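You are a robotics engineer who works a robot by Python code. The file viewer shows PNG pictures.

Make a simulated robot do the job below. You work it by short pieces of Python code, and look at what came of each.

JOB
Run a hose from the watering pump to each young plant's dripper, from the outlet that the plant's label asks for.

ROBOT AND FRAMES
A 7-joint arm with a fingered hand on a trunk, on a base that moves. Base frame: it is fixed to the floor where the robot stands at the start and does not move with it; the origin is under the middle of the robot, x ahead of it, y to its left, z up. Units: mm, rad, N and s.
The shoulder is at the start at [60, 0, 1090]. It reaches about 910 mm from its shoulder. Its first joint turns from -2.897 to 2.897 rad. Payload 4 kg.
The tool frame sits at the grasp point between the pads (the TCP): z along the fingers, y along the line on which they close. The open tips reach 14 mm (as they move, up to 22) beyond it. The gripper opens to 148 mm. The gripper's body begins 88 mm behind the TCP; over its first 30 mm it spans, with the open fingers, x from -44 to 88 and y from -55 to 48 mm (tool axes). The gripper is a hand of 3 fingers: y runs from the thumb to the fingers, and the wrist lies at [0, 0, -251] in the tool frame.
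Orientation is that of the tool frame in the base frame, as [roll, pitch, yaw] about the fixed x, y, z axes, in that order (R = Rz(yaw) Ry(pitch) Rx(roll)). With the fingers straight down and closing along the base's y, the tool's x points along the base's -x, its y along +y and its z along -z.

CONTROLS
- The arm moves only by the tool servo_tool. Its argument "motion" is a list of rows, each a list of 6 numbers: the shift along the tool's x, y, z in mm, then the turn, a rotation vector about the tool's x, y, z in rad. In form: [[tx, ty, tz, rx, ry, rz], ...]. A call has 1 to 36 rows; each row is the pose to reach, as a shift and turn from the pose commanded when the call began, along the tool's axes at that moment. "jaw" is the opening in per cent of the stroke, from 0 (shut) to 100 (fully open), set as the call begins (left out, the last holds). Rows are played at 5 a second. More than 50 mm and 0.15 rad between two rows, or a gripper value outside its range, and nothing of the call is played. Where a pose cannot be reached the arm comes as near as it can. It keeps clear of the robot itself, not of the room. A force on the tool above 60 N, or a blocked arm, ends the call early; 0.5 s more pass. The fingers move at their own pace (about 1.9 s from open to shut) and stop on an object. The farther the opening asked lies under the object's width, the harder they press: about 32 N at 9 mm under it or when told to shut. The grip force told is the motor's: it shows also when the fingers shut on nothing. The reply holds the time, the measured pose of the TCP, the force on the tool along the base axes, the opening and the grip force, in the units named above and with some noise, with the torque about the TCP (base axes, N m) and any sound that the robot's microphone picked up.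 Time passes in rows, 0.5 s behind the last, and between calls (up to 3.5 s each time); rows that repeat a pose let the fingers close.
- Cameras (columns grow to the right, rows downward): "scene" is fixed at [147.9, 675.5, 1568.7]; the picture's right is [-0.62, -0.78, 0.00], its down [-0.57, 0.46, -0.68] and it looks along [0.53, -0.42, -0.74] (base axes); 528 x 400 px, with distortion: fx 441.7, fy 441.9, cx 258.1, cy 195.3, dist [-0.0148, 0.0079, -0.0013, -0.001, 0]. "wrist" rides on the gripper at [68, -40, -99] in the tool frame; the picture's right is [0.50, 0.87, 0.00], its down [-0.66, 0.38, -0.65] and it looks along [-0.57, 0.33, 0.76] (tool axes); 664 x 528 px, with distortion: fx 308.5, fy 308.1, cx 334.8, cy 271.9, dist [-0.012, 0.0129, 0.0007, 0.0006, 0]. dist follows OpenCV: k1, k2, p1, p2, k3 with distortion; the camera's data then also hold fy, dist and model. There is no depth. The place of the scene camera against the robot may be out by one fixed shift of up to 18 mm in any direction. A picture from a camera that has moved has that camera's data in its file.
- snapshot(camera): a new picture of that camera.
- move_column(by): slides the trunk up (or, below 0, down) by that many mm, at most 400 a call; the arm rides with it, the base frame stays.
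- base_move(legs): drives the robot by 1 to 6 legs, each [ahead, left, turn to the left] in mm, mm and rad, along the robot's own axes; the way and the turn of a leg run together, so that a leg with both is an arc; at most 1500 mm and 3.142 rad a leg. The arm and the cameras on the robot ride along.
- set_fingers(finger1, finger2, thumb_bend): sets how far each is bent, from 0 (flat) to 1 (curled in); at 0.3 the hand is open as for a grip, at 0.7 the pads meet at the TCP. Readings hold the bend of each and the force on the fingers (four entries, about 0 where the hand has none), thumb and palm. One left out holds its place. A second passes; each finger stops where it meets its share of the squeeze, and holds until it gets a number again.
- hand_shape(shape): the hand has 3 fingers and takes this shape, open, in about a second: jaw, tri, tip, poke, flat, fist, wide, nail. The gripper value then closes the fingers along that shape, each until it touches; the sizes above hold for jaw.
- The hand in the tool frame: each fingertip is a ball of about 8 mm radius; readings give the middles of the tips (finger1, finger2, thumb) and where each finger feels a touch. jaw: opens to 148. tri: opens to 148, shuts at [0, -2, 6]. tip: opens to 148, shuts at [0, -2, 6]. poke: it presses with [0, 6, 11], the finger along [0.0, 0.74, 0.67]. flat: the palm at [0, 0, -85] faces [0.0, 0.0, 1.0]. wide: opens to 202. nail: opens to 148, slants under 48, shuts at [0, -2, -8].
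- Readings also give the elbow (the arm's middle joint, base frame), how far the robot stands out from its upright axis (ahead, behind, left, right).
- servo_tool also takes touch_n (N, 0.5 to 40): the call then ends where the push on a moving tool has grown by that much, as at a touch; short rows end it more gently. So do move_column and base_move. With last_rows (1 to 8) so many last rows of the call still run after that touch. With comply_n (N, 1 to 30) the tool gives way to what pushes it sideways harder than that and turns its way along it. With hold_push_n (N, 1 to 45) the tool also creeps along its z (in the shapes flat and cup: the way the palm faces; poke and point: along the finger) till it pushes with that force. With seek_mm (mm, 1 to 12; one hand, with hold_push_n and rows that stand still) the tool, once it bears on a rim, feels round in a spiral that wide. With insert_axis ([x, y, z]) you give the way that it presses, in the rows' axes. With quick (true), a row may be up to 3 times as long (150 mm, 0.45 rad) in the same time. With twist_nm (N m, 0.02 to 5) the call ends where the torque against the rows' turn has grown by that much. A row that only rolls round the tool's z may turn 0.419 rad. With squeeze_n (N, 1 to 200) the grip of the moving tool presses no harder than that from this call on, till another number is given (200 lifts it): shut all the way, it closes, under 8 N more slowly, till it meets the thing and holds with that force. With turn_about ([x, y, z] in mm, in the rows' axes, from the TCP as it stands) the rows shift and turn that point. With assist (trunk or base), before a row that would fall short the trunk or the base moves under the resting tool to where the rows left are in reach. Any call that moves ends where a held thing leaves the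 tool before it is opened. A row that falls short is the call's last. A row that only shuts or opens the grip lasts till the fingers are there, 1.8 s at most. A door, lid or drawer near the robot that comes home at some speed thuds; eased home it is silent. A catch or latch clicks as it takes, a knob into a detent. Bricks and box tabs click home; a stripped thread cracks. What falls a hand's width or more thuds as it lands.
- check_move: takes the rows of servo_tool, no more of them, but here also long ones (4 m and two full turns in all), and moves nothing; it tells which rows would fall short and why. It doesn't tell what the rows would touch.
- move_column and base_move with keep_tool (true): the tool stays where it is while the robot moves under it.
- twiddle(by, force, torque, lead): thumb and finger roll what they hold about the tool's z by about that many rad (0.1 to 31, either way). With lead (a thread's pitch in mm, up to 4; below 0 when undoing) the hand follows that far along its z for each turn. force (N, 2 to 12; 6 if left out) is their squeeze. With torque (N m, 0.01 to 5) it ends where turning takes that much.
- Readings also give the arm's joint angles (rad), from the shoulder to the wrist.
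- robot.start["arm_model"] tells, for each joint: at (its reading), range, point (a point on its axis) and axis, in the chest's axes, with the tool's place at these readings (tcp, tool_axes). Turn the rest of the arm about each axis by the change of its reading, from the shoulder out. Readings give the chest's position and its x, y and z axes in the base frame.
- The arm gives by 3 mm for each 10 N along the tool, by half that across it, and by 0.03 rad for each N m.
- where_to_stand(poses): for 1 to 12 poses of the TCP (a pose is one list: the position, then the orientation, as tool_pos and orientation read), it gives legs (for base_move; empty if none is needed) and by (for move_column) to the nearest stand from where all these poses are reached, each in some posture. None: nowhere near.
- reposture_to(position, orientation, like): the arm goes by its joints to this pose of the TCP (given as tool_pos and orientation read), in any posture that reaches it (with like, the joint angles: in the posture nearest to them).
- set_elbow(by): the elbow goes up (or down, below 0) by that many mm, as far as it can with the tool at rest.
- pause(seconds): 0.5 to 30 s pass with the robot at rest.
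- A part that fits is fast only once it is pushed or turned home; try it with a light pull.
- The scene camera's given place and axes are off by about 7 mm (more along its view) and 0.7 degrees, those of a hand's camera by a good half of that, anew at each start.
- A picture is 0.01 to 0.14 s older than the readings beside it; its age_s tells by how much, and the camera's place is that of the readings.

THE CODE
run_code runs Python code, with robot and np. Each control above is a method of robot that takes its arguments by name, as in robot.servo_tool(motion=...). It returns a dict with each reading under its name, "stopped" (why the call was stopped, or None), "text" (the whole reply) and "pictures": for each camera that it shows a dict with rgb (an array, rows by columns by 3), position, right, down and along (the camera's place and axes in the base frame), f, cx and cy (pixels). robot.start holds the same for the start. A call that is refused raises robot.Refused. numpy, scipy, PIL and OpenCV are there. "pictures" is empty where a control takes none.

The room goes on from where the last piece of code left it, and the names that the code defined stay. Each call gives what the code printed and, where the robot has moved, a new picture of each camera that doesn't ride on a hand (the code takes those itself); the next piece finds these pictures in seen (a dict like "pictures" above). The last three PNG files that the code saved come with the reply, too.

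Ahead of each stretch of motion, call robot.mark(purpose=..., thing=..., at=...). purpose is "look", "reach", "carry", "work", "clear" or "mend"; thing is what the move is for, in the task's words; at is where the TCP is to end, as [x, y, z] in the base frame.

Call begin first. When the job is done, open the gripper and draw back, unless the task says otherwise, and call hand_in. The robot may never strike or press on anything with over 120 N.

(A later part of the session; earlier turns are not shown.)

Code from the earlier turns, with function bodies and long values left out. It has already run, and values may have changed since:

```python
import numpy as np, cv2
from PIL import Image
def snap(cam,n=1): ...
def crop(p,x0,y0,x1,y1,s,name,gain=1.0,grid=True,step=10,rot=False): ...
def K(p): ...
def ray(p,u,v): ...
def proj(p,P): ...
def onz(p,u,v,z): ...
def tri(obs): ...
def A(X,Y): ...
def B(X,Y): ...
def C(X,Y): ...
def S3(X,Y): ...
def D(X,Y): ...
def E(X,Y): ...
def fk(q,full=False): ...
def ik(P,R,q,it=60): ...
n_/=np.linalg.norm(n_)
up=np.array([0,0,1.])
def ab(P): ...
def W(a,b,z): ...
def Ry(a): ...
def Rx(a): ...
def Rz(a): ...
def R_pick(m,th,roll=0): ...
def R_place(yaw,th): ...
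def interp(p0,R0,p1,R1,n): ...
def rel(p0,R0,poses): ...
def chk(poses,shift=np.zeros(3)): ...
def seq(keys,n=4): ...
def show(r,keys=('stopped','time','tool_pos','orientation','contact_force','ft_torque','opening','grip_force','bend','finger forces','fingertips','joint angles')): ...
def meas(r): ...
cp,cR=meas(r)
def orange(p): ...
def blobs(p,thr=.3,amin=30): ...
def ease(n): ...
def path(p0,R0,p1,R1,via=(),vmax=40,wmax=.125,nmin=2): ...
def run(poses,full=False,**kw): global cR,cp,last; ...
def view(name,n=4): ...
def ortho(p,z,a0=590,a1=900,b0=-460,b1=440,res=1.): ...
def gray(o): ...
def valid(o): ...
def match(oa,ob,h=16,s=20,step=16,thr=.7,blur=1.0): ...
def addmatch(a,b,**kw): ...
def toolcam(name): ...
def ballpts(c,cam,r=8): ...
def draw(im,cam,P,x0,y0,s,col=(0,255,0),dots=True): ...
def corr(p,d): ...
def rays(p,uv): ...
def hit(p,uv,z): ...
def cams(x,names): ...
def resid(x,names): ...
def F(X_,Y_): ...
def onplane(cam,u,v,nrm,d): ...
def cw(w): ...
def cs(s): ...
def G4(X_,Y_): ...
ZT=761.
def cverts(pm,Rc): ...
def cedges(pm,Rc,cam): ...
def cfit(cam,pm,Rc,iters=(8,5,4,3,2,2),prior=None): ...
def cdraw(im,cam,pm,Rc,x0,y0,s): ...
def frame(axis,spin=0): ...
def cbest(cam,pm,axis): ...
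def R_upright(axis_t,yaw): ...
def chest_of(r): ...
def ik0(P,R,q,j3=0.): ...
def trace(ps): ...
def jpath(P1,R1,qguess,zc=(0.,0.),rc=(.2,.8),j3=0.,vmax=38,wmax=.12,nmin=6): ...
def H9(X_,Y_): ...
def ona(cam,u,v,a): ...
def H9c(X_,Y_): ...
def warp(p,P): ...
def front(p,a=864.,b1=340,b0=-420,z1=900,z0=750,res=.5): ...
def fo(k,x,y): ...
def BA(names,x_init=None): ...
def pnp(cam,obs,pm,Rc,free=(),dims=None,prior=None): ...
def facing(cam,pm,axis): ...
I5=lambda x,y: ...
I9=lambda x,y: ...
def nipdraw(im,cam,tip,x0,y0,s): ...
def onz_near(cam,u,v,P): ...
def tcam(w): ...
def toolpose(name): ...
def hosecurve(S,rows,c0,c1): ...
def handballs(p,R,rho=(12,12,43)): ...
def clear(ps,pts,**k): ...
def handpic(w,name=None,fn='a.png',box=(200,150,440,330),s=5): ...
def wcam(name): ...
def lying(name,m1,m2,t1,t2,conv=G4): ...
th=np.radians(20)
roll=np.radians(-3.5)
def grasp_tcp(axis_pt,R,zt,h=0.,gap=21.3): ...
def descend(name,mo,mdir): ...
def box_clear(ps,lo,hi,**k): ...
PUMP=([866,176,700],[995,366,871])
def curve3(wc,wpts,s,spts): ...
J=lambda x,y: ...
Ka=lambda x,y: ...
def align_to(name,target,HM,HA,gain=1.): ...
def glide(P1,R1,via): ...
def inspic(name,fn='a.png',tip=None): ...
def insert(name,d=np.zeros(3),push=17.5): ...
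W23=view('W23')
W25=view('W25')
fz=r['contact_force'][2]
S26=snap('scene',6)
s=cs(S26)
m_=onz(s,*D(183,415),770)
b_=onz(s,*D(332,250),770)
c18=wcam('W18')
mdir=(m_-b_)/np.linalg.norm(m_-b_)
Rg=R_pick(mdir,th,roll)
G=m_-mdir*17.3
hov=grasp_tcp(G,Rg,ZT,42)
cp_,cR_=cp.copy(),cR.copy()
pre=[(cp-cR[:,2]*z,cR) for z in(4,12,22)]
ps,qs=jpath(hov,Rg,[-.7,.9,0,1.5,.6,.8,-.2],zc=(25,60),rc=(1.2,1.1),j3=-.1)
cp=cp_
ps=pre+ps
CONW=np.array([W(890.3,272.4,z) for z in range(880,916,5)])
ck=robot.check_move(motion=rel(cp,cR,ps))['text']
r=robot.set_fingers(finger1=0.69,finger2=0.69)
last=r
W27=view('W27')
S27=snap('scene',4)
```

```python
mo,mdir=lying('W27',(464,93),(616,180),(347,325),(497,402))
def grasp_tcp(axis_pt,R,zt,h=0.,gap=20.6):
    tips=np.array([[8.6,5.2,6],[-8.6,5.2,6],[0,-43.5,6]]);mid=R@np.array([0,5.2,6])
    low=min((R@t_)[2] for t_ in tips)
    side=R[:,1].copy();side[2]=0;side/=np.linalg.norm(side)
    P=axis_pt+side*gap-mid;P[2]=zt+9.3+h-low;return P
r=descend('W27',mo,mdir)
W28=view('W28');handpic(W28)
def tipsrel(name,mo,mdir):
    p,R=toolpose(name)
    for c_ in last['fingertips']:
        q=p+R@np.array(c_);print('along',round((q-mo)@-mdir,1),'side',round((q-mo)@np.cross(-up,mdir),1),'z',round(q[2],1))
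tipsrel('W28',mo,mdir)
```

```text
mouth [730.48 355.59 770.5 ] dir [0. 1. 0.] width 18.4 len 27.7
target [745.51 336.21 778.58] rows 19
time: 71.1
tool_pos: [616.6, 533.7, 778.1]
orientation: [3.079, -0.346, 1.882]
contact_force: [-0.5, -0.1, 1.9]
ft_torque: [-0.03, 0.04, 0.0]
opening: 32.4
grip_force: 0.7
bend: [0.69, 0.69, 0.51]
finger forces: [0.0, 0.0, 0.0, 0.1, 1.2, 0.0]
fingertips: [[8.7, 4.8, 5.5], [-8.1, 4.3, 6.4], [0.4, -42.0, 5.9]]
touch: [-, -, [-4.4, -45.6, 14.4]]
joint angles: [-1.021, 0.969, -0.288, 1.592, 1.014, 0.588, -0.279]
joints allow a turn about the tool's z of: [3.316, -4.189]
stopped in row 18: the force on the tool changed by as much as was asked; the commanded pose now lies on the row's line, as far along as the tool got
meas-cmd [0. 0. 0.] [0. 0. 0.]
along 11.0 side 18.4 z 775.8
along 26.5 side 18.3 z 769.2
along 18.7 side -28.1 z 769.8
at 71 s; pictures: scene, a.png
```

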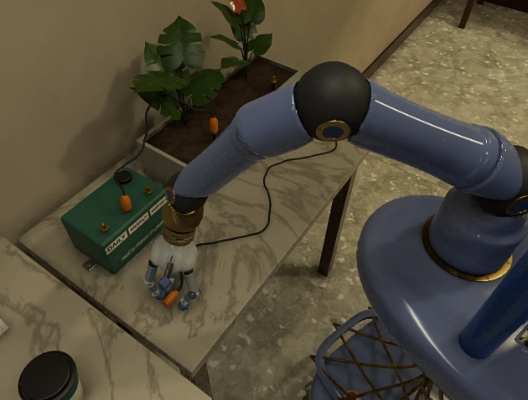

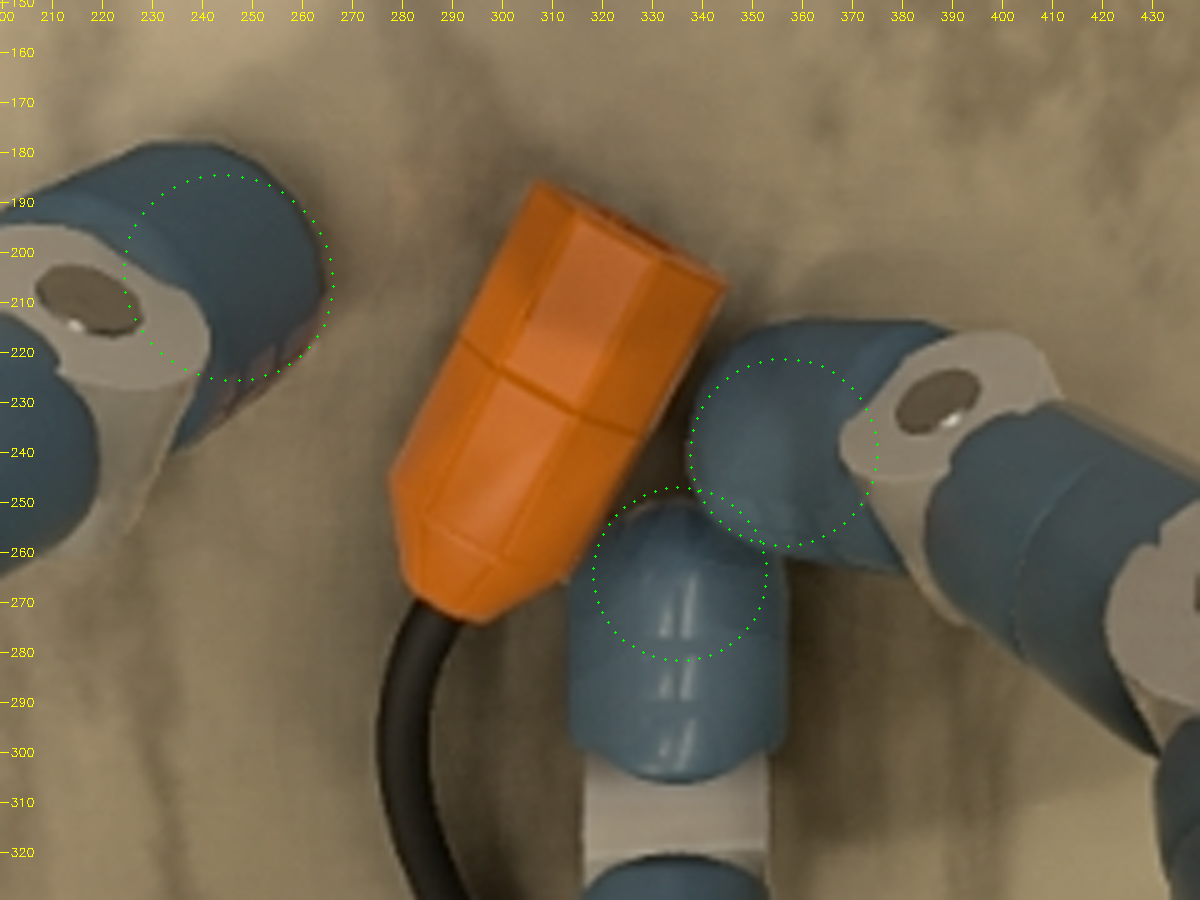

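```python
r=run([(cp+mdir*1.6+up*.3,cR)])
r=robot.set_fingers(finger1=0.697,finger2=0.697,thumb_bend=0.80);last=r;show(r)
W29=view('W29');handpic(W29)
t=tcam(W29)
res=[cfit(t,np.array([14,-5.5,16.5]),frame(np.array([-.93,-.04,-.36]),s_),iters=(6,4,3,2)) for s_ in np.radians([0,11,22,33])]
for o in res:print(o[0],o[1][:,2],o[2],o[3])
```

```text
time: 71.6
tool_pos: [616.1, 535.6, 778.4]
orientation: [3.078, -0.345, 1.886]
contact_force: [-0.8, 0.6, -1.1]
ft_torque: [0.02, 0.01, 0.01]
opening: 34.2
grip_force: 0.0
bend: [0.69, 0.69, 0.51]
finger forces: [0.0, 0.0, 0.0, 0.0, 0.0, 0.0]
fingertips: [[8.7, 4.8, 5.5], [-8.1, 4.3, 6.4], [0.9, -42.6, 6.2]]
joint angles: [-1.025, 0.969, -0.29, 1.588, 1.012, 0.588, -0.274]
joints allow a turn about the tool's z of: [3.316, -4.189]
meas-cmd [-0.04  0.37  0.  ] [-0.04 -0.07  0.21]
stopped: None
time: 72.8
tool_pos: [616.0, 535.7, 778.9]
orientation: [3.078, -0.347, 1.886]
contact_force: [-0.7, 0.5, 1.0]
ft_torque: [0.02, 0.0, -0.03]
opening: 13.6
grip_force: 25.6
bend: [0.67, 0.66, 0.67]
finger forces: [11.4, 13.6, 0.1, 0.0, 26.2, 0.0]
fingertips: [[9.0, 11.3, 7.0], [-9.8, 13.0, 7.6], [0.1, -15.1, 5.3]]
joint angles: [-1.025, 0.967, -0.29, 1.59, 1.012, 0.586, -0.276]
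[14.32 -1.54 14.38] [-0.92 -0.02 -0.4 ] 65 0.23038918421884533
[14.32 -1.52 14.44] [-0.92 -0.02 -0.4 ] 65 0.2779430860637975
[14.28 -1.6  14.44] [-0.92 -0.02 -0.4 ] 57 0.17210336072846963
[14.27 -1.55 14.44] [-0.92 -0.02 -0.4 ] 63 0.23106028135348747
at 73 s; pictures: scene, a.png
```

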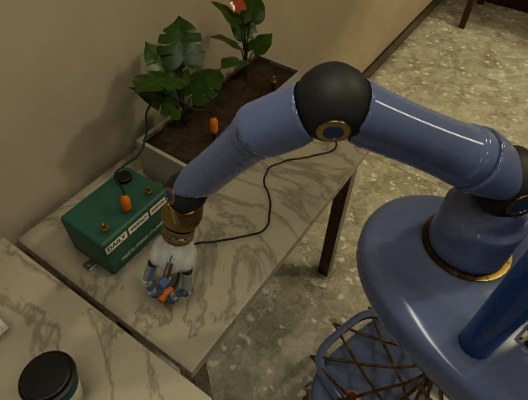

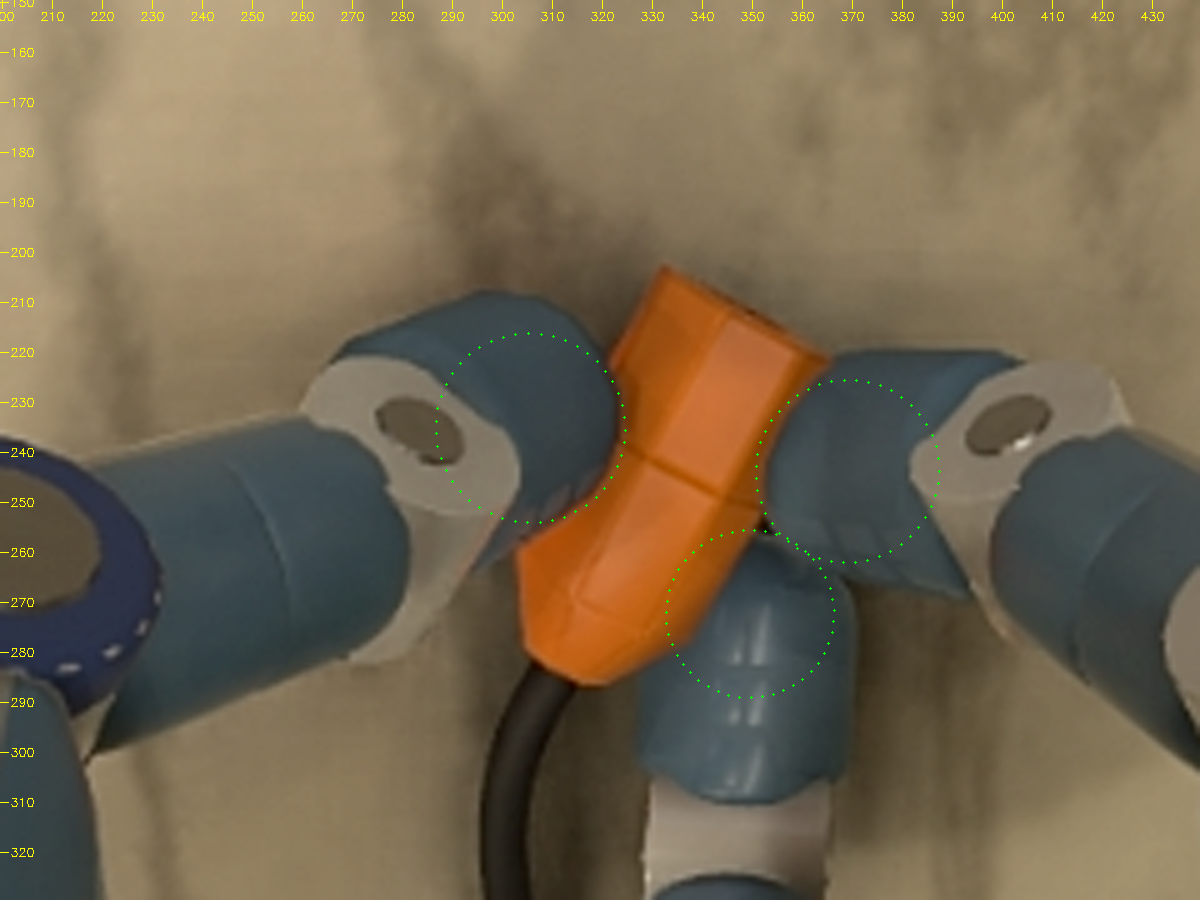

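```python
HA=np.array([-.918,-.01,-.40]);HA/=np.linalg.norm(HA);HM=np.array([13.6,-3.5,17.5])
NIP=W(890.2,334.1,891.1)
R1=R_upright(HA,np.radians(2));P1=NIP+up*24-n_*16-R1@HM
ps,qs=jpath(P1,R1,[-1.2,.8,-.35,2.,.4,-.8,-1.4],zc=(120,20),rc=(-.05,.6),j3=-.4)
for (p,R),q in zip(ps,qs):print(ab(p).round(),ab(R[:,2]),q)
print(box_clear(ps,*PUMP,rho=(12,12,20)));print(np.array(clear(ps,CONW,rho=(12,12,20)))-9)
ck=robot.check_move(motion=rel(cp,cR,ps))['text'];print(ck)
if ck.startswith('every row') and min(box_clear(ps,*PUMP,rho=(12,12,20)))>20 and min(clear(ps,CONW,rho=(12,12,20)))>22:
    robot.mark(purpose='carry',thing='long hose connector to the DAILY outlet',at=list(map(float,NIP-up*11-R1@HM)))
    r=run(ps)
    W30=view('W30');S30=snap('scene',6)
    crop(W30,0,0,664,528,2,'a.png',1.3,step=50);crop(S30,50,80,370,310,4,'b.png',1.4,step=20)
    crop(W30,280,110,400,290,7,'c.png',1.3)
```

```text
[745. 334. 787.] [ 0.08  0.34 -0.94] [-1.04  0.94 -0.29  1.62  1.01  0.56 -0.31]
[747. 332. 797.] [ 0.12  0.33 -0.94] [-1.05  0.9  -0.3   1.65  1.02  0.52 -0.36]
[749. 329. 809.] [ 0.15  0.33 -0.93] [-1.06  0.87 -0.3   1.69  1.02  0.48 -0.42]
[752. 327. 821.] [ 0.2   0.32 -0.93] [-1.07  0.83 -0.3   1.72  1.02  0.44 -0.48]
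[756. 324. 834.] [ 0.24  0.31 -0.92] [-1.08  0.79 -0.31  1.76  1.03  0.39 -0.55]
[761. 322. 847.] [ 0.29  0.3  -0.91] [-1.1   0.76 -0.31  1.79  1.03  0.34 -0.63]
[766. 320. 860.] [ 0.35  0.29 -0.89] [-1.12  0.73 -0.32  1.82  1.04  0.28 -0.71]
[772. 318. 872.] [ 0.4   0.28 -0.87] [-1.13  0.7  -0.32  1.84  1.04  0.22 -0.79]
[779. 317. 884.] [ 0.45  0.26 -0.85] [-1.15  0.68 -0.33  1.85  1.05  0.16 -0.88]
[787. 315. 895.] [ 0.5   0.25 -0.83] [-1.17  0.66 -0.34  1.87  1.05  0.1  -0.97]
[795. 315. 904.] [ 0.56  0.23 -0.8 ] [-1.19  0.65 -0.34  1.87  1.06  0.03 -1.06]
[803. 314. 913.] [ 0.6   0.21 -0.77] [-1.21  0.65 -0.35  1.88  1.06 -0.03 -1.15]
[811. 314. 921.] [ 0.65  0.19 -0.74] [-1.22  0.66 -0.35  1.87  1.07 -0.09 -1.24]
[820. 315. 927.] [ 0.69  0.17 -0.7 ] [-1.24  0.67 -0.36  1.87  1.07 -0.15 -1.33]
[827. 316. 931.] [ 0.73  0.15 -0.66] [-1.26  0.68 -0.37  1.86  1.08 -0.22 -1.42]
[834. 318. 935.] [ 0.77  0.12 -0.63] [-1.28  0.7  -0.37  1.84  1.08 -0.27 -1.5 ]
[841. 320. 937.] [ 0.8   0.1  -0.59] [-1.29  0.73 -0.38  1.83  1.09 -0.33 -1.58]
[847. 322. 938.] [ 0.83  0.09 -0.55] [-1.31  0.75 -0.38  1.81  1.09 -0.38 -1.66]
[852. 325. 938.] [ 0.85  0.07 -0.52] [-1.32  0.78 -0.39  1.8   1.1  -0.43 -1.73]
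[856. 328. 938.] [ 0.87  0.06 -0.48] [-1.34  0.81 -0.39  1.78  1.1  -0.48 -1.79]
[859. 332. 937.] [ 0.89  0.05 -0.45] [-1.35  0.84 -0.39  1.76  1.1  -0.52 -1.85]
[862. 335. 936.] [ 0.91  0.04 -0.42] [-1.36  0.86 -0.4   1.75  1.11 -0.55 -1.9 ]
[863. 337. 935.] [ 0.92  0.03 -0.4 ] [-1.37  0.89 -0.4   1.73  1.11 -0.58 -1.94]
[81, 85, 85, 82, 79, 75, 71, 66, 63, 60, 57, 56, 56, 53, 51, 49, 49, 49, 49, 47, 44, 41, 39]
[ 97  99 100 102  95  90  85  80  75  70  64  60  57  53  50  43  38  34
  32  31  30  31  31]
every row is in reach
fingertips at the last pose, as now bent (base frame): [[729.0, 583.0, 924.0], [736.0, 586.0, 940.0], [741.0, 558.0, 933.0]]
time: 77.9
tool_pos: [731.6, 571.0, 935.0]
orientation: [-3.132, 1.157, -2.805]
contact_force: [0.2, -0.4, -0.2]
ft_torque: [0.05, 0.03, 0.01]
opening: 12.6
grip_force: 24.6
bend: [0.67, 0.66, 0.67]
finger forces: [11.5, 13.2, 0.0, 0.1, 25.0, 0.1]
fingertips: [[8.1, 11.9, 7.5], [-9.1, 12.9, 7.4], [-0.8, -14.6, 7.3]]
touch: [[7.7, 7.6, 14.1], [-9.1, 7.2, 7.1], [-0.7, -11.0, 8.3]]
joint angles: [-1.751, 1.169, -1.002, 1.735, 0.801, -0.187, -1.216]
joints allow a turn about the tool's z of: [6.283, -3.84]
meas-cmd [1.29 0.02 0.48] [ 0.28  0.27 -0.15]
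at 78 s; pictures: scene, a.png, b.png, c.png
```

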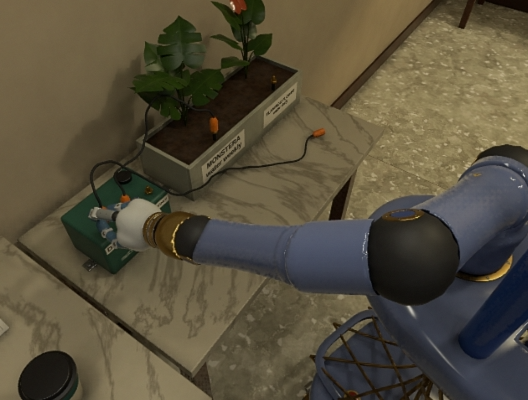

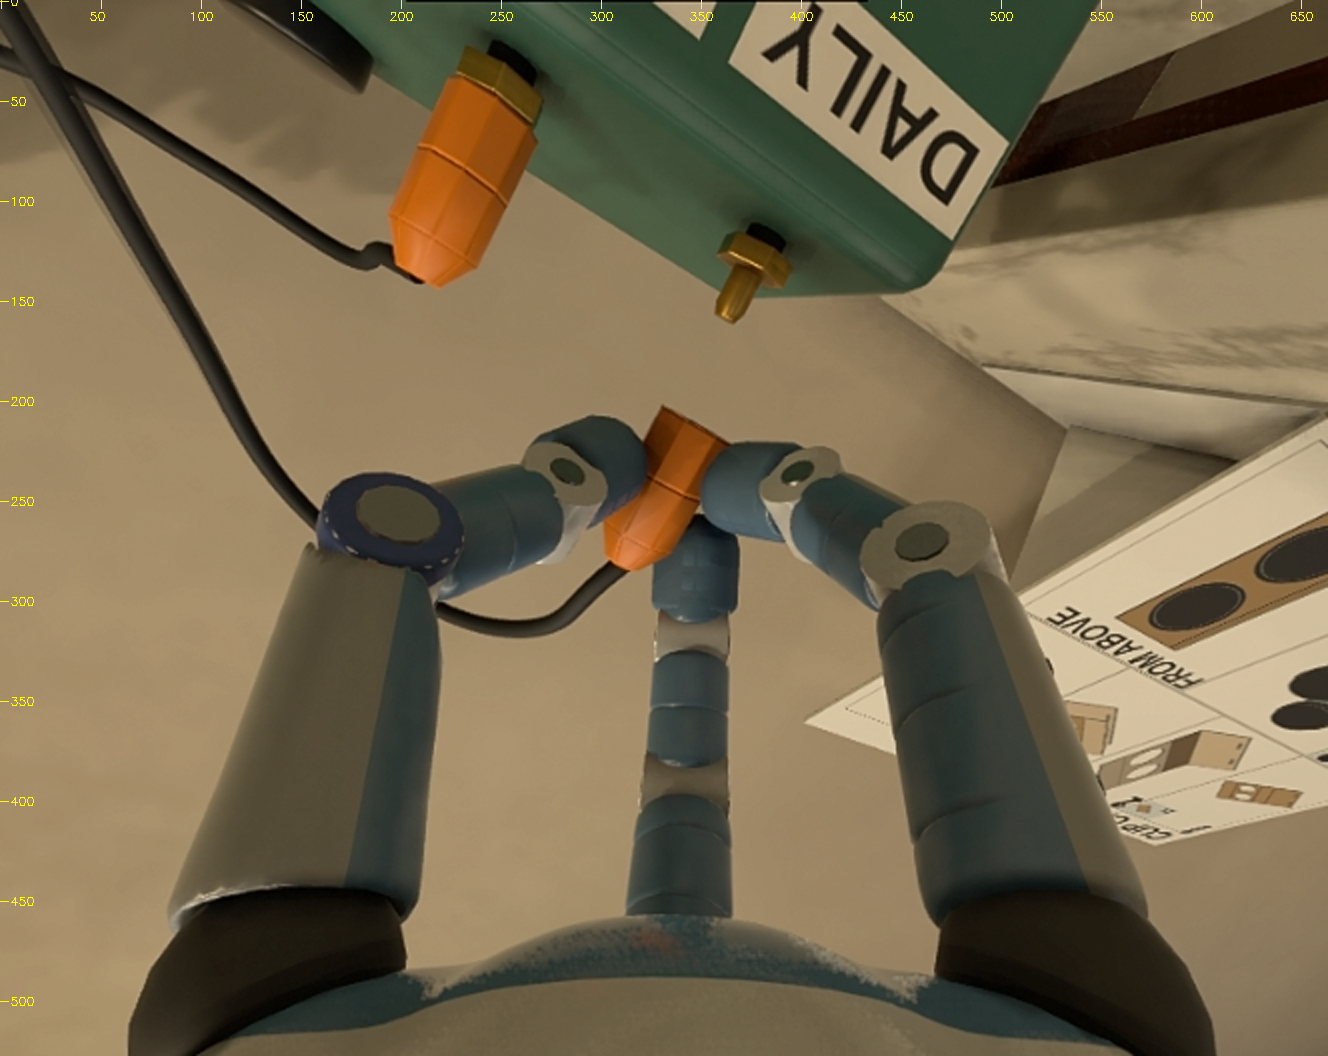

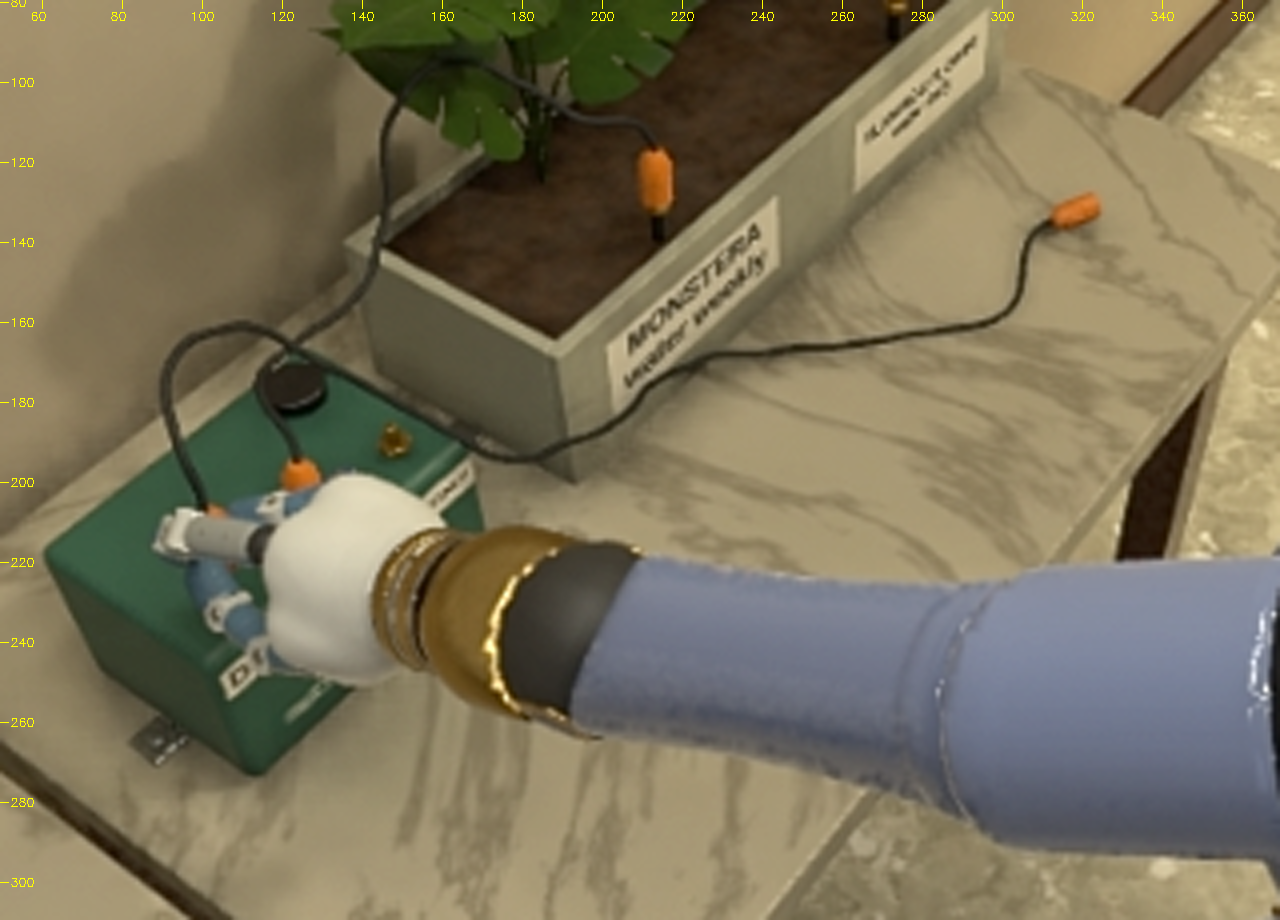

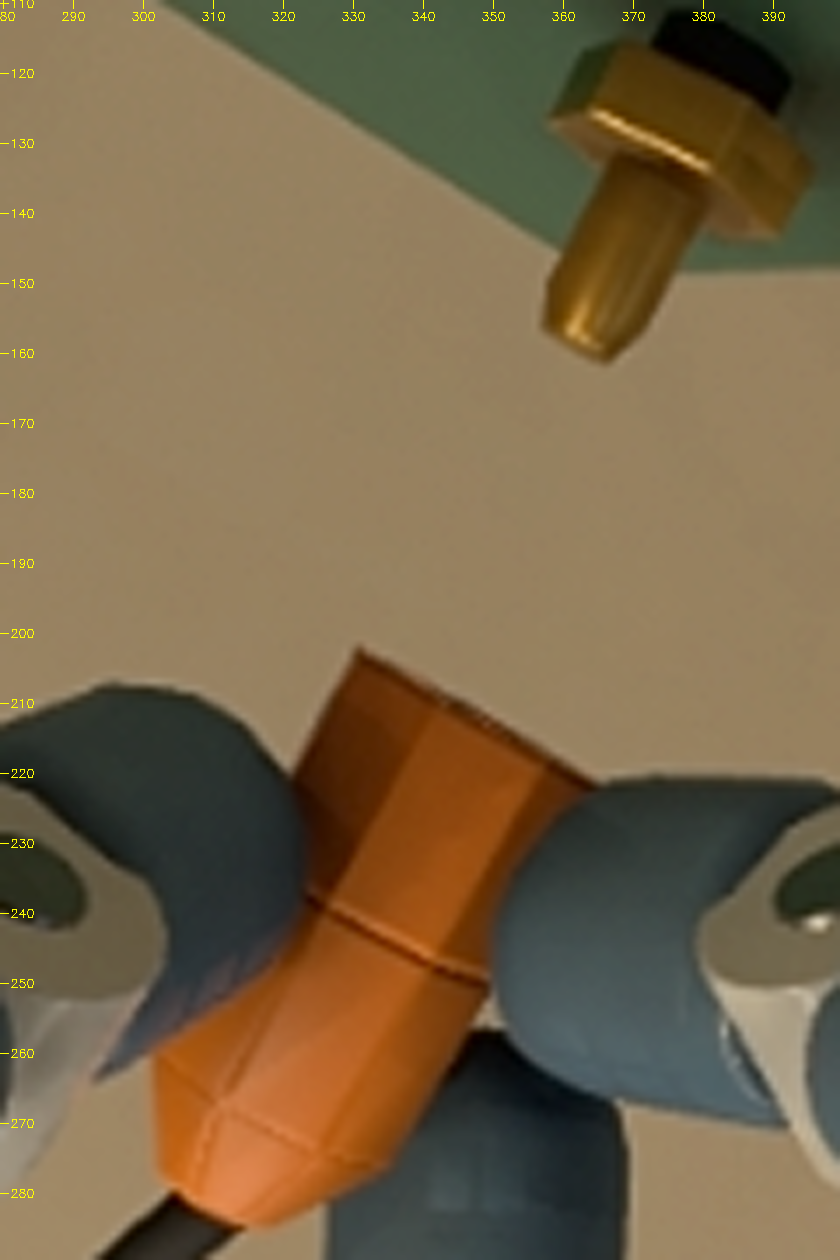

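```python
print(last['elbow'],ab(np.array(last['elbow'])))
t=tcam(W30)
o30=[(0,3,*J(357,653)),(0,2,*J(434,705)),(0,1,*J(543,766)),(1,2,*J(330,908)),(1,1,*J(433,965)),(2,3,*J(153,1058)),(2,2,*J(220,1104)),(2,1,*J(318,1158)),(2,0,*J(390,1165))]
pm,Rc,_,e_=pnp(t,o30,HM,facing(t,HM,HA));print(pm,Rc[:,2],e_)
pm2,Rc2,k,e_=cfit(t,pm,Rc,iters=(2,2));print(pm2,Rc2[:,2],k,e_)
for c_ in last['fingertips']:
    d=np.array(c_)-pm;s=d@Rc[:,2];print(s,np.linalg.norm(d-s*Rc[:,2]),d-s*Rc[:,2])
p,R=toolpose('W30');print('mouth',ab(p+R@pm),ab(R@Rc[:,2]),ab(p+R@pm2),ab(R@Rc2[:,2]))
c_=wcam('W30')
for k,xy in dict(tip=(575,345),hextop=(663,180)).items():print(k,ona(c_,*J(*xy),890.2))
print('with W21',ab(tri([(c_,*J(575,345)),(wcam('W21'),*Ka(853,1000))])[0]))
im=crop(W30,285,190,385,295,9,None,1.4);im2=im.copy();cdraw(im2,t,pm,Rc,285,190,9);Image.fromarray(np.hstack([im,im2])).save('b.png')
```

```text
[255.0, 394.6, 1203.4] [ 357.52  304.82 1203.4 ]
[13.04 -1.99 16.68] [-0.92 -0.01 -0.39] 0.4801969973290636
[13.81 -2.   15.18] [-0.92 -0.02 -0.38] 63 0.21290687909526654
7.96345388732371 15.435776397216685 [ 2.39 13.98 -6.08]
23.83584904004195 15.165479774836648 [-0.18 15.16 -0.01]
16.540425706990888 12.838700825700725 [  1.4  -12.42  -2.94]
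mouth [874.37 335.27 915.8 ] [ 0.01 -0.01  1.  ] [872.69 335.21 915.69] [ 0.02 -0.02  1.  ]
tip [890.2  334.47 891.25]
hextop [890.2  334.63 879.47]
with W21 [890.79 334.65 890.91]
at 78 s; pictures: b.png
```

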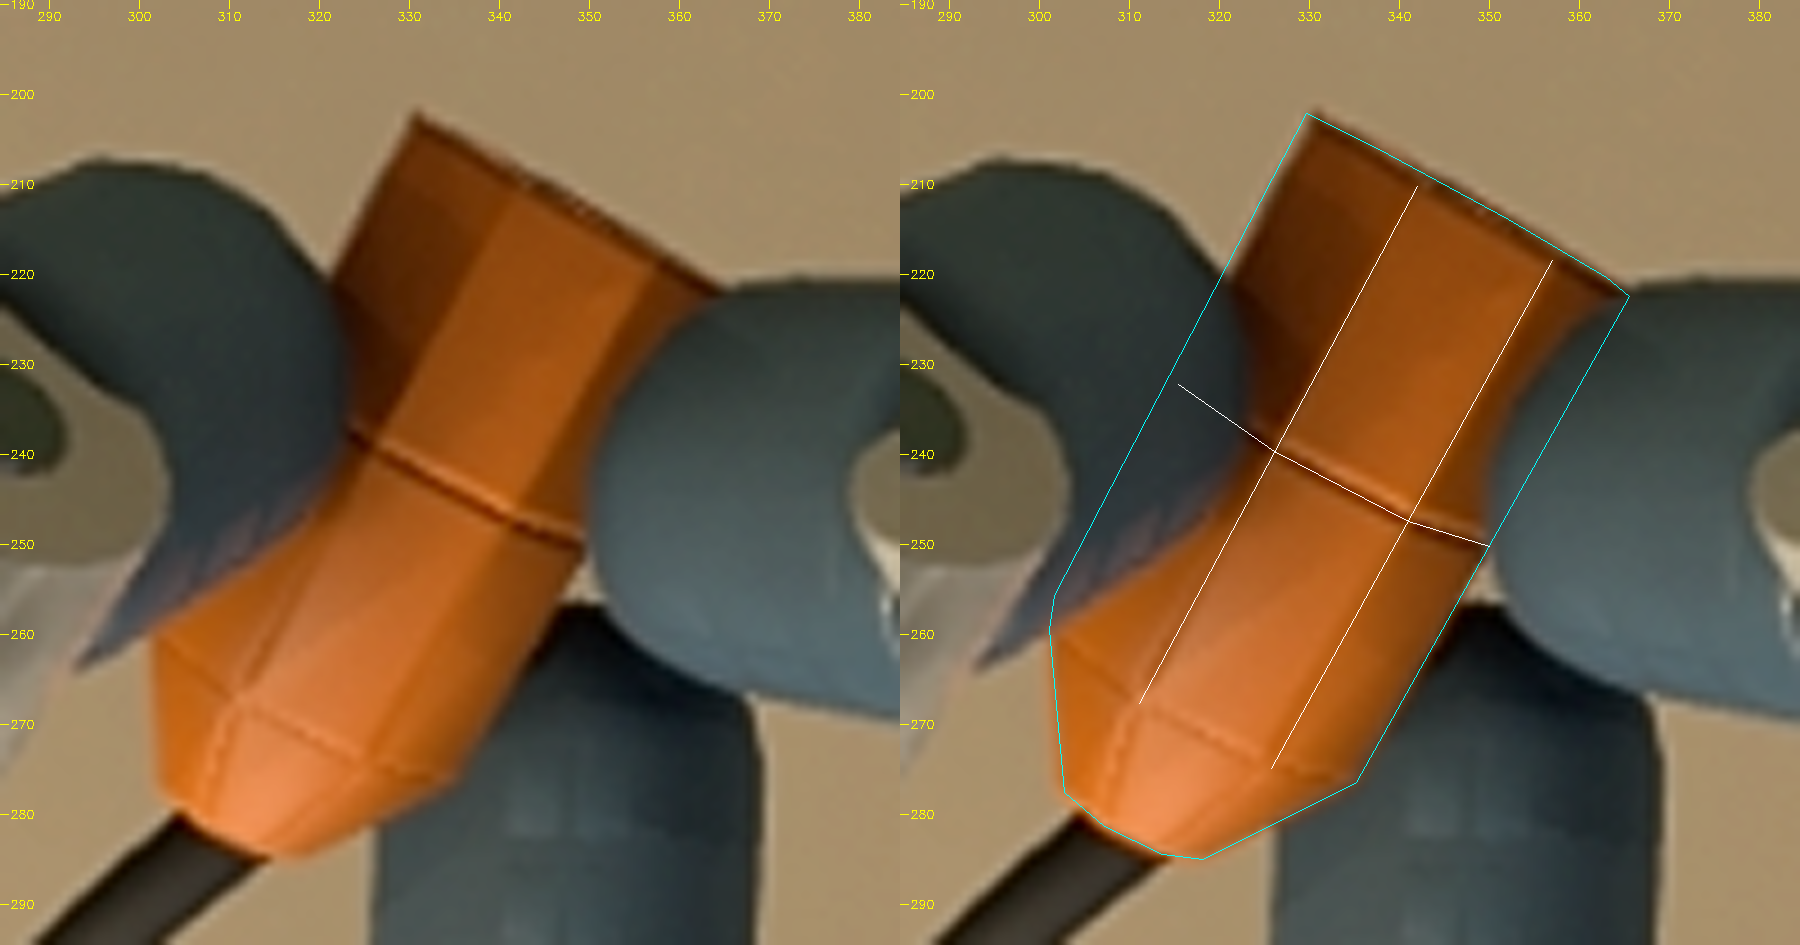

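```python
HM,HRc=pm.copy(),Rc.copy();HA=Rc[:,2]+Rc2[:,2];HA/=np.linalg.norm(HA)
NIP=W(890.3,334.5,891.1)
p24,R24=toolpose('W24')
def fclear(p,R,rho=11):
    c_,r_=handballs(p,R,rho=(rho,12,20));c_=np.array([ab(q) for q in c_]);rr=7
    d=np.maximum(np.maximum(np.array([866+rr,176+rr,700])-c_,c_-np.array([995,366-rr,871-rr])),0);return (np.linalg.norm(d,axis=1)-r_-rr).min().round(1)
print('before',fclear(p24,R24))
for yw in(2,7,12):
    R_=R_upright(HA,np.radians(yw));p_=NIP-up*14.3-R_@HM;print(yw,fclear(p_,R_),np.array(clear([(p_,R_)],CONW,rho=(11,12,16)))-9,np.array(clear([(p_+up*6,R_)],CONW,rho=(17,22,32)))-9)
P1,R1=align_to('W30',NIP+up*4.5,HM,HA)
r=run(glide(P1,R1,np.array([.9,.9,.3])))
W31=view('W31');inspic('W31')
```

```text
before 2.2
2 -1.2 [17] [7]
7 -0.9 [15] [3]
12 -0.6 [11] [0]
time: 80.1
tool_pos: [745.3, 575.9, 913.4]
orientation: [-3.087, 1.176, -2.765]
contact_force: [-0.6, -0.8, -0.7]
ft_torque: [0.04, 0.01, 0.0]
opening: 12.5
grip_force: 25.2
bend: [0.67, 0.66, 0.67]
finger forces: [11.5, 13.2, 0.1, 0.0, 24.8, 0.0]
fingertips: [[8.6, 11.1, 6.8], [-9.1, 12.9, 7.4], [-0.8, -14.6, 7.3]]
touch: [[7.7, 7.6, 14.2], [-8.9, 6.6, 7.8], [-0.9, -10.5, 7.7]]
joint angles: [-1.721, 1.262, -1.009, 1.667, 0.834, -0.187, -1.201]
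joints allow a turn about the tool's z of: [6.283, -4.538]
meas-cmd [-0.11  0.94 -0.72] [ 0.17  0.1  -0.22]
mouth [890.04 335.43 895.73] axis [-0.  0.  1.] nipple [890.3 334.5 891.1]
at 80 s; pictures: scene, a.png
```

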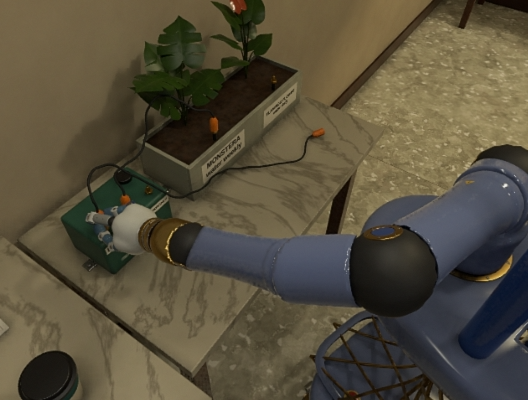

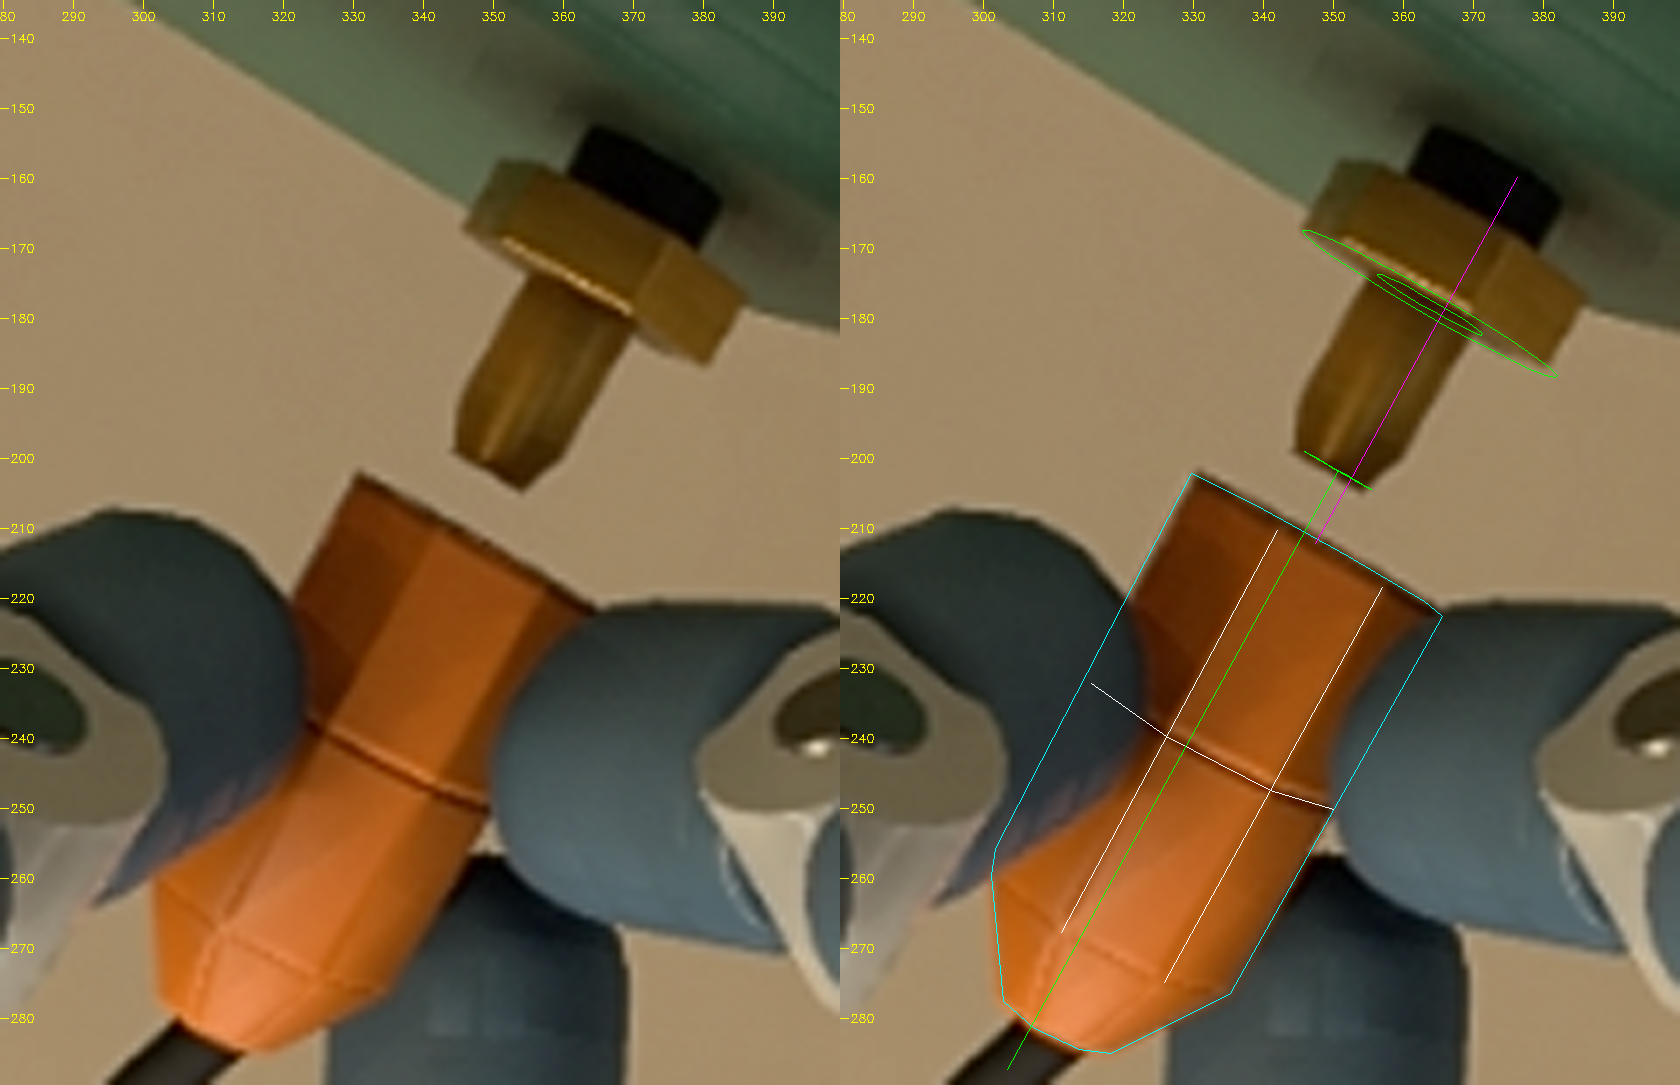

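```python
def sidevec(name):
    c_=wcam(name);v=ray(c_,345,208);v[2]=0;v/=np.linalg.norm(v);s=np.cross(up,v);return v,s*np.sign(s@c_['right'])
v,s=sidevec('W31');print(ab(v),ab(s))
def insert(name,d=np.zeros(3),depth=4.5,push=16.5):
    p,R=toolpose(name);gap=(p+R@HM-NIP)[2];tot=gap+depth
    zs=np.r_[.5,np.linspace(.5,tot,int(np.ceil(tot/1.5))+1)[1:]]
    r=run([(cp+d*min(1,i/2)-up*z,cR) for i,z in enumerate(zs,1)],touch_n=6)
    if r['stopped']: return r
    zs=np.linspace(0,push,10)[1:];ps=[(cp-up*z,cR) for z in zs]
    return run(ps,touch_n=26)
robot.mark(purpose='work',thing='push the long hose onto the DAILY outlet',at=list(map(float,cp-up*19)))
r=insert('W31',-s*1.4-v*.3)
W32=view('W32');inspic('W32');crop(W32,200,100,520,340,4,'b.png',1.4,step=20)
```

```text
[0.95 0.3  0.  ] [-0.3   0.95  0.  ]
time: 82.2
tool_pos: [746.1, 572.7, 909.0]
orientation: [-3.087, 1.178, -2.765]
contact_force: [0.0, 0.1, 2.1]
ft_torque: [0.01, -0.02, 0.0]
opening: 12.5
grip_force: 25.7
bend: [0.67, 0.66, 0.67]
finger forces: [12.4, 13.6, 0.1, 0.0, 25.4, 0.0]
fingertips: [[6.6, 11.8, 7.6], [-10.1, 12.6, 6.8], [-0.8, -14.6, 7.3]]
touch: [[7.3, 7.7, 14.2], [-9.8, 6.6, 7.4], [-1.1, -10.8, 7.6]]
joint angles: [-1.714, 1.264, -0.995, 1.672, 0.826, -0.204, -1.192]
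joints allow a turn about the tool's z of: [6.283, -4.538]
stopped in row 8: the force on the tool changed by as much as was asked; the commanded pose now lies on the row's line, as far along as the tool got
meas-cmd [0. 0. 0.] [0. 0. 0.]
mouth [889.57 333.35 891.28] axis [-0.  0.  1.] nipple [890.3 334.5 891.1]
at 82 s; pictures: scene, a.png, b.png
```

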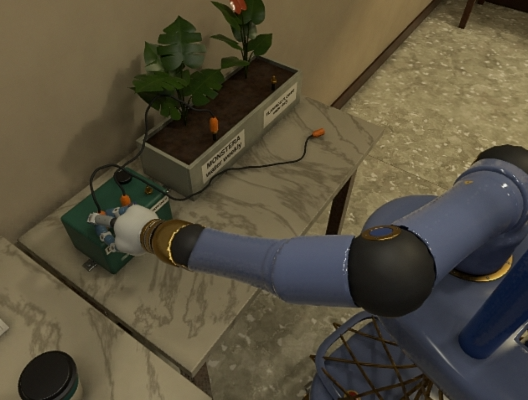

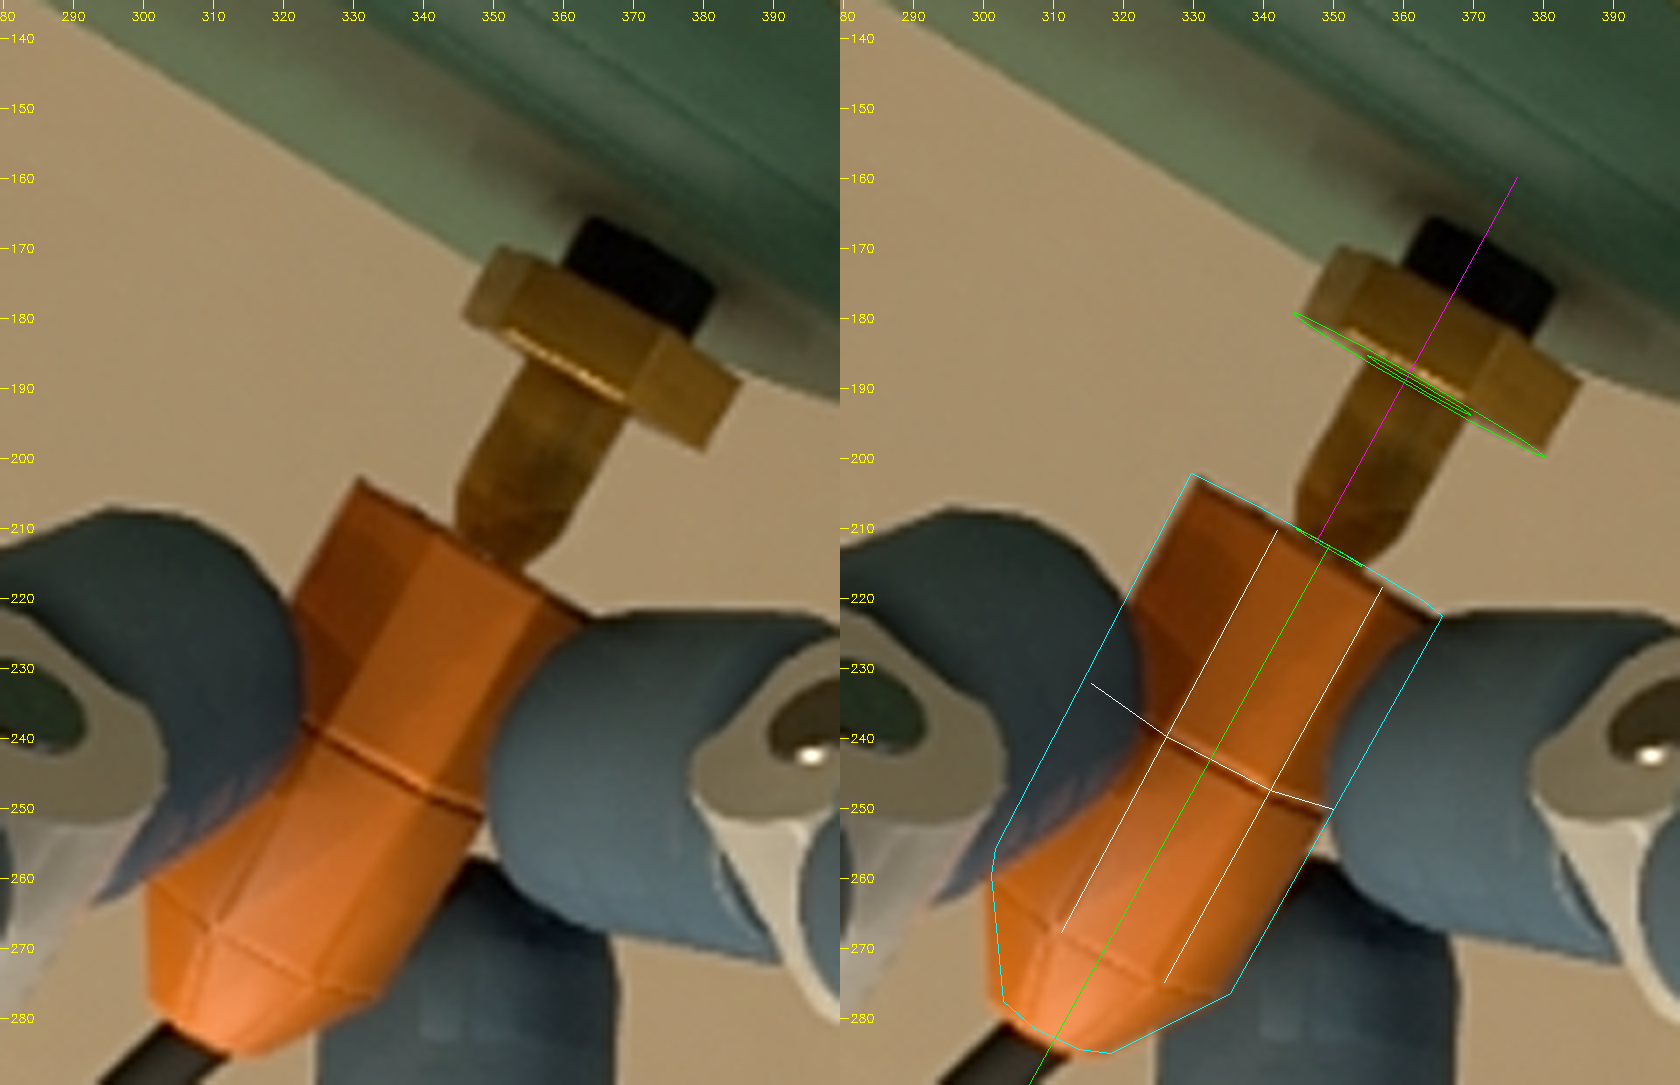

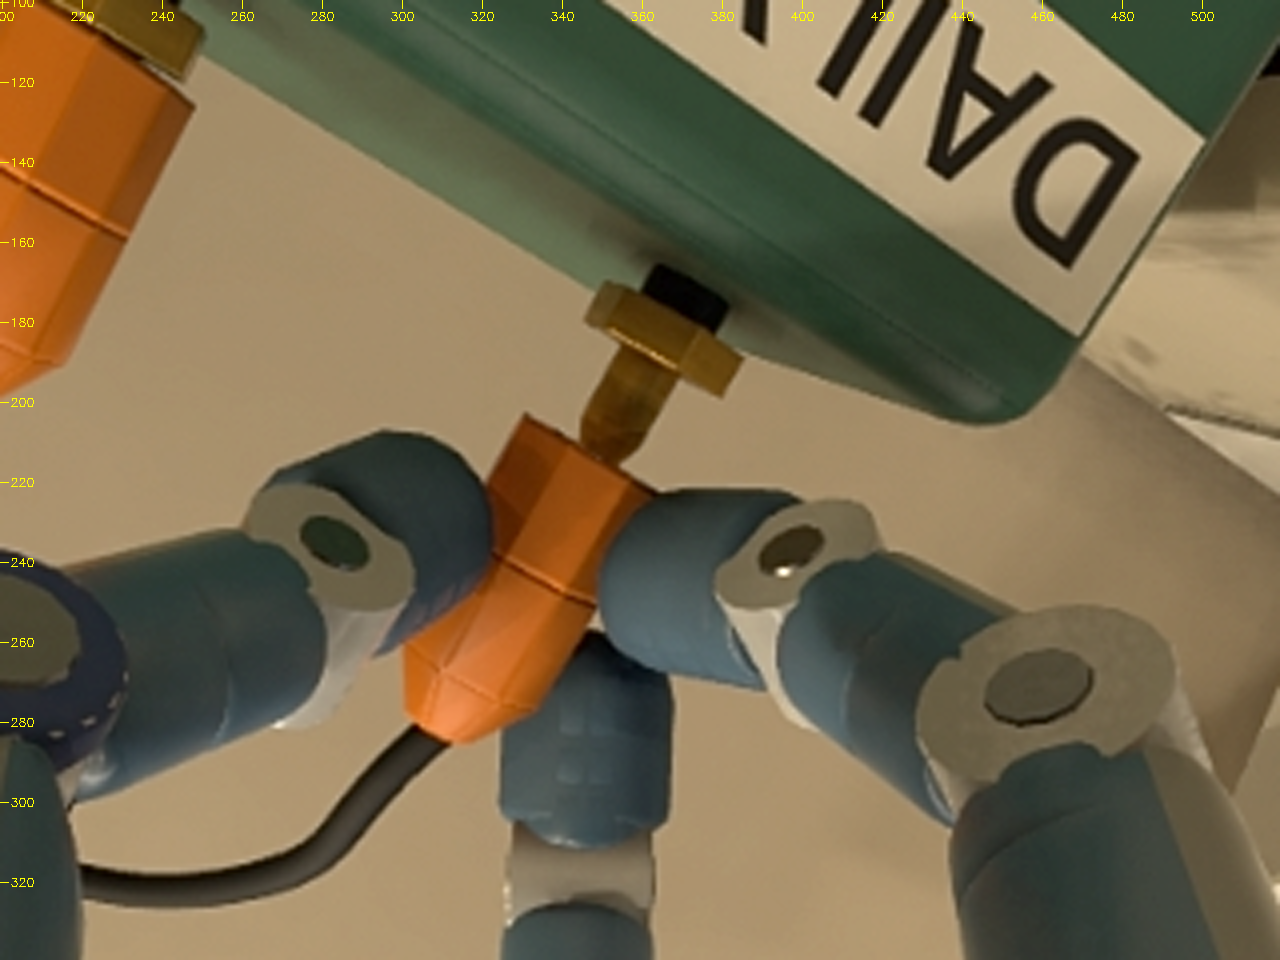

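```python
crop(W32,175,60,275,200,8,'a.png',1.4)
# apparent size of the held connector against the pictures in which it was concentric with a nipple
def strip(w,c0,ang,L=62,H=30,s=8):
    ax=np.array([-np.sin(ang),np.cos(ang)]);lt=np.array([np.cos(ang),np.sin(ang)])
    ii,jj=np.meshgrid(np.arange(-42,L+25,1/s),np.arange(-H,H,1/s),indexing='ij')
    uv=np.array(c0)+ii[...,None]*ax+jj[...,None]*lt
    return np.clip(cv2.remap(w['rgb'],uv[...,0].astype('f4'),uv[...,1].astype('f4'),cv2.INTER_CUBIC)*1.5,0,255).astype(np.uint8)
a1=strip(W23,(338.8,202.5),np.radians(28.7));a2=strip(W32,(347.8,213),np.radians(29.5));a3=strip(W25,(339,202.8),np.radians(29.5))
im=np.hstack([a1,a2,a3]).copy()
for y in range(0,im.shape[0],80):cv2.putText(im,str(y),(2,y+4),0,.4,(255,255,0),1)
for x in(240,720,1200):cv2.line(im,(x,0),(x,im.shape[0]),(0,255,0),1)
Image.fromarray(im).save('b.png')
```

```text
at 82 s; pictures: a.png, b.png
```

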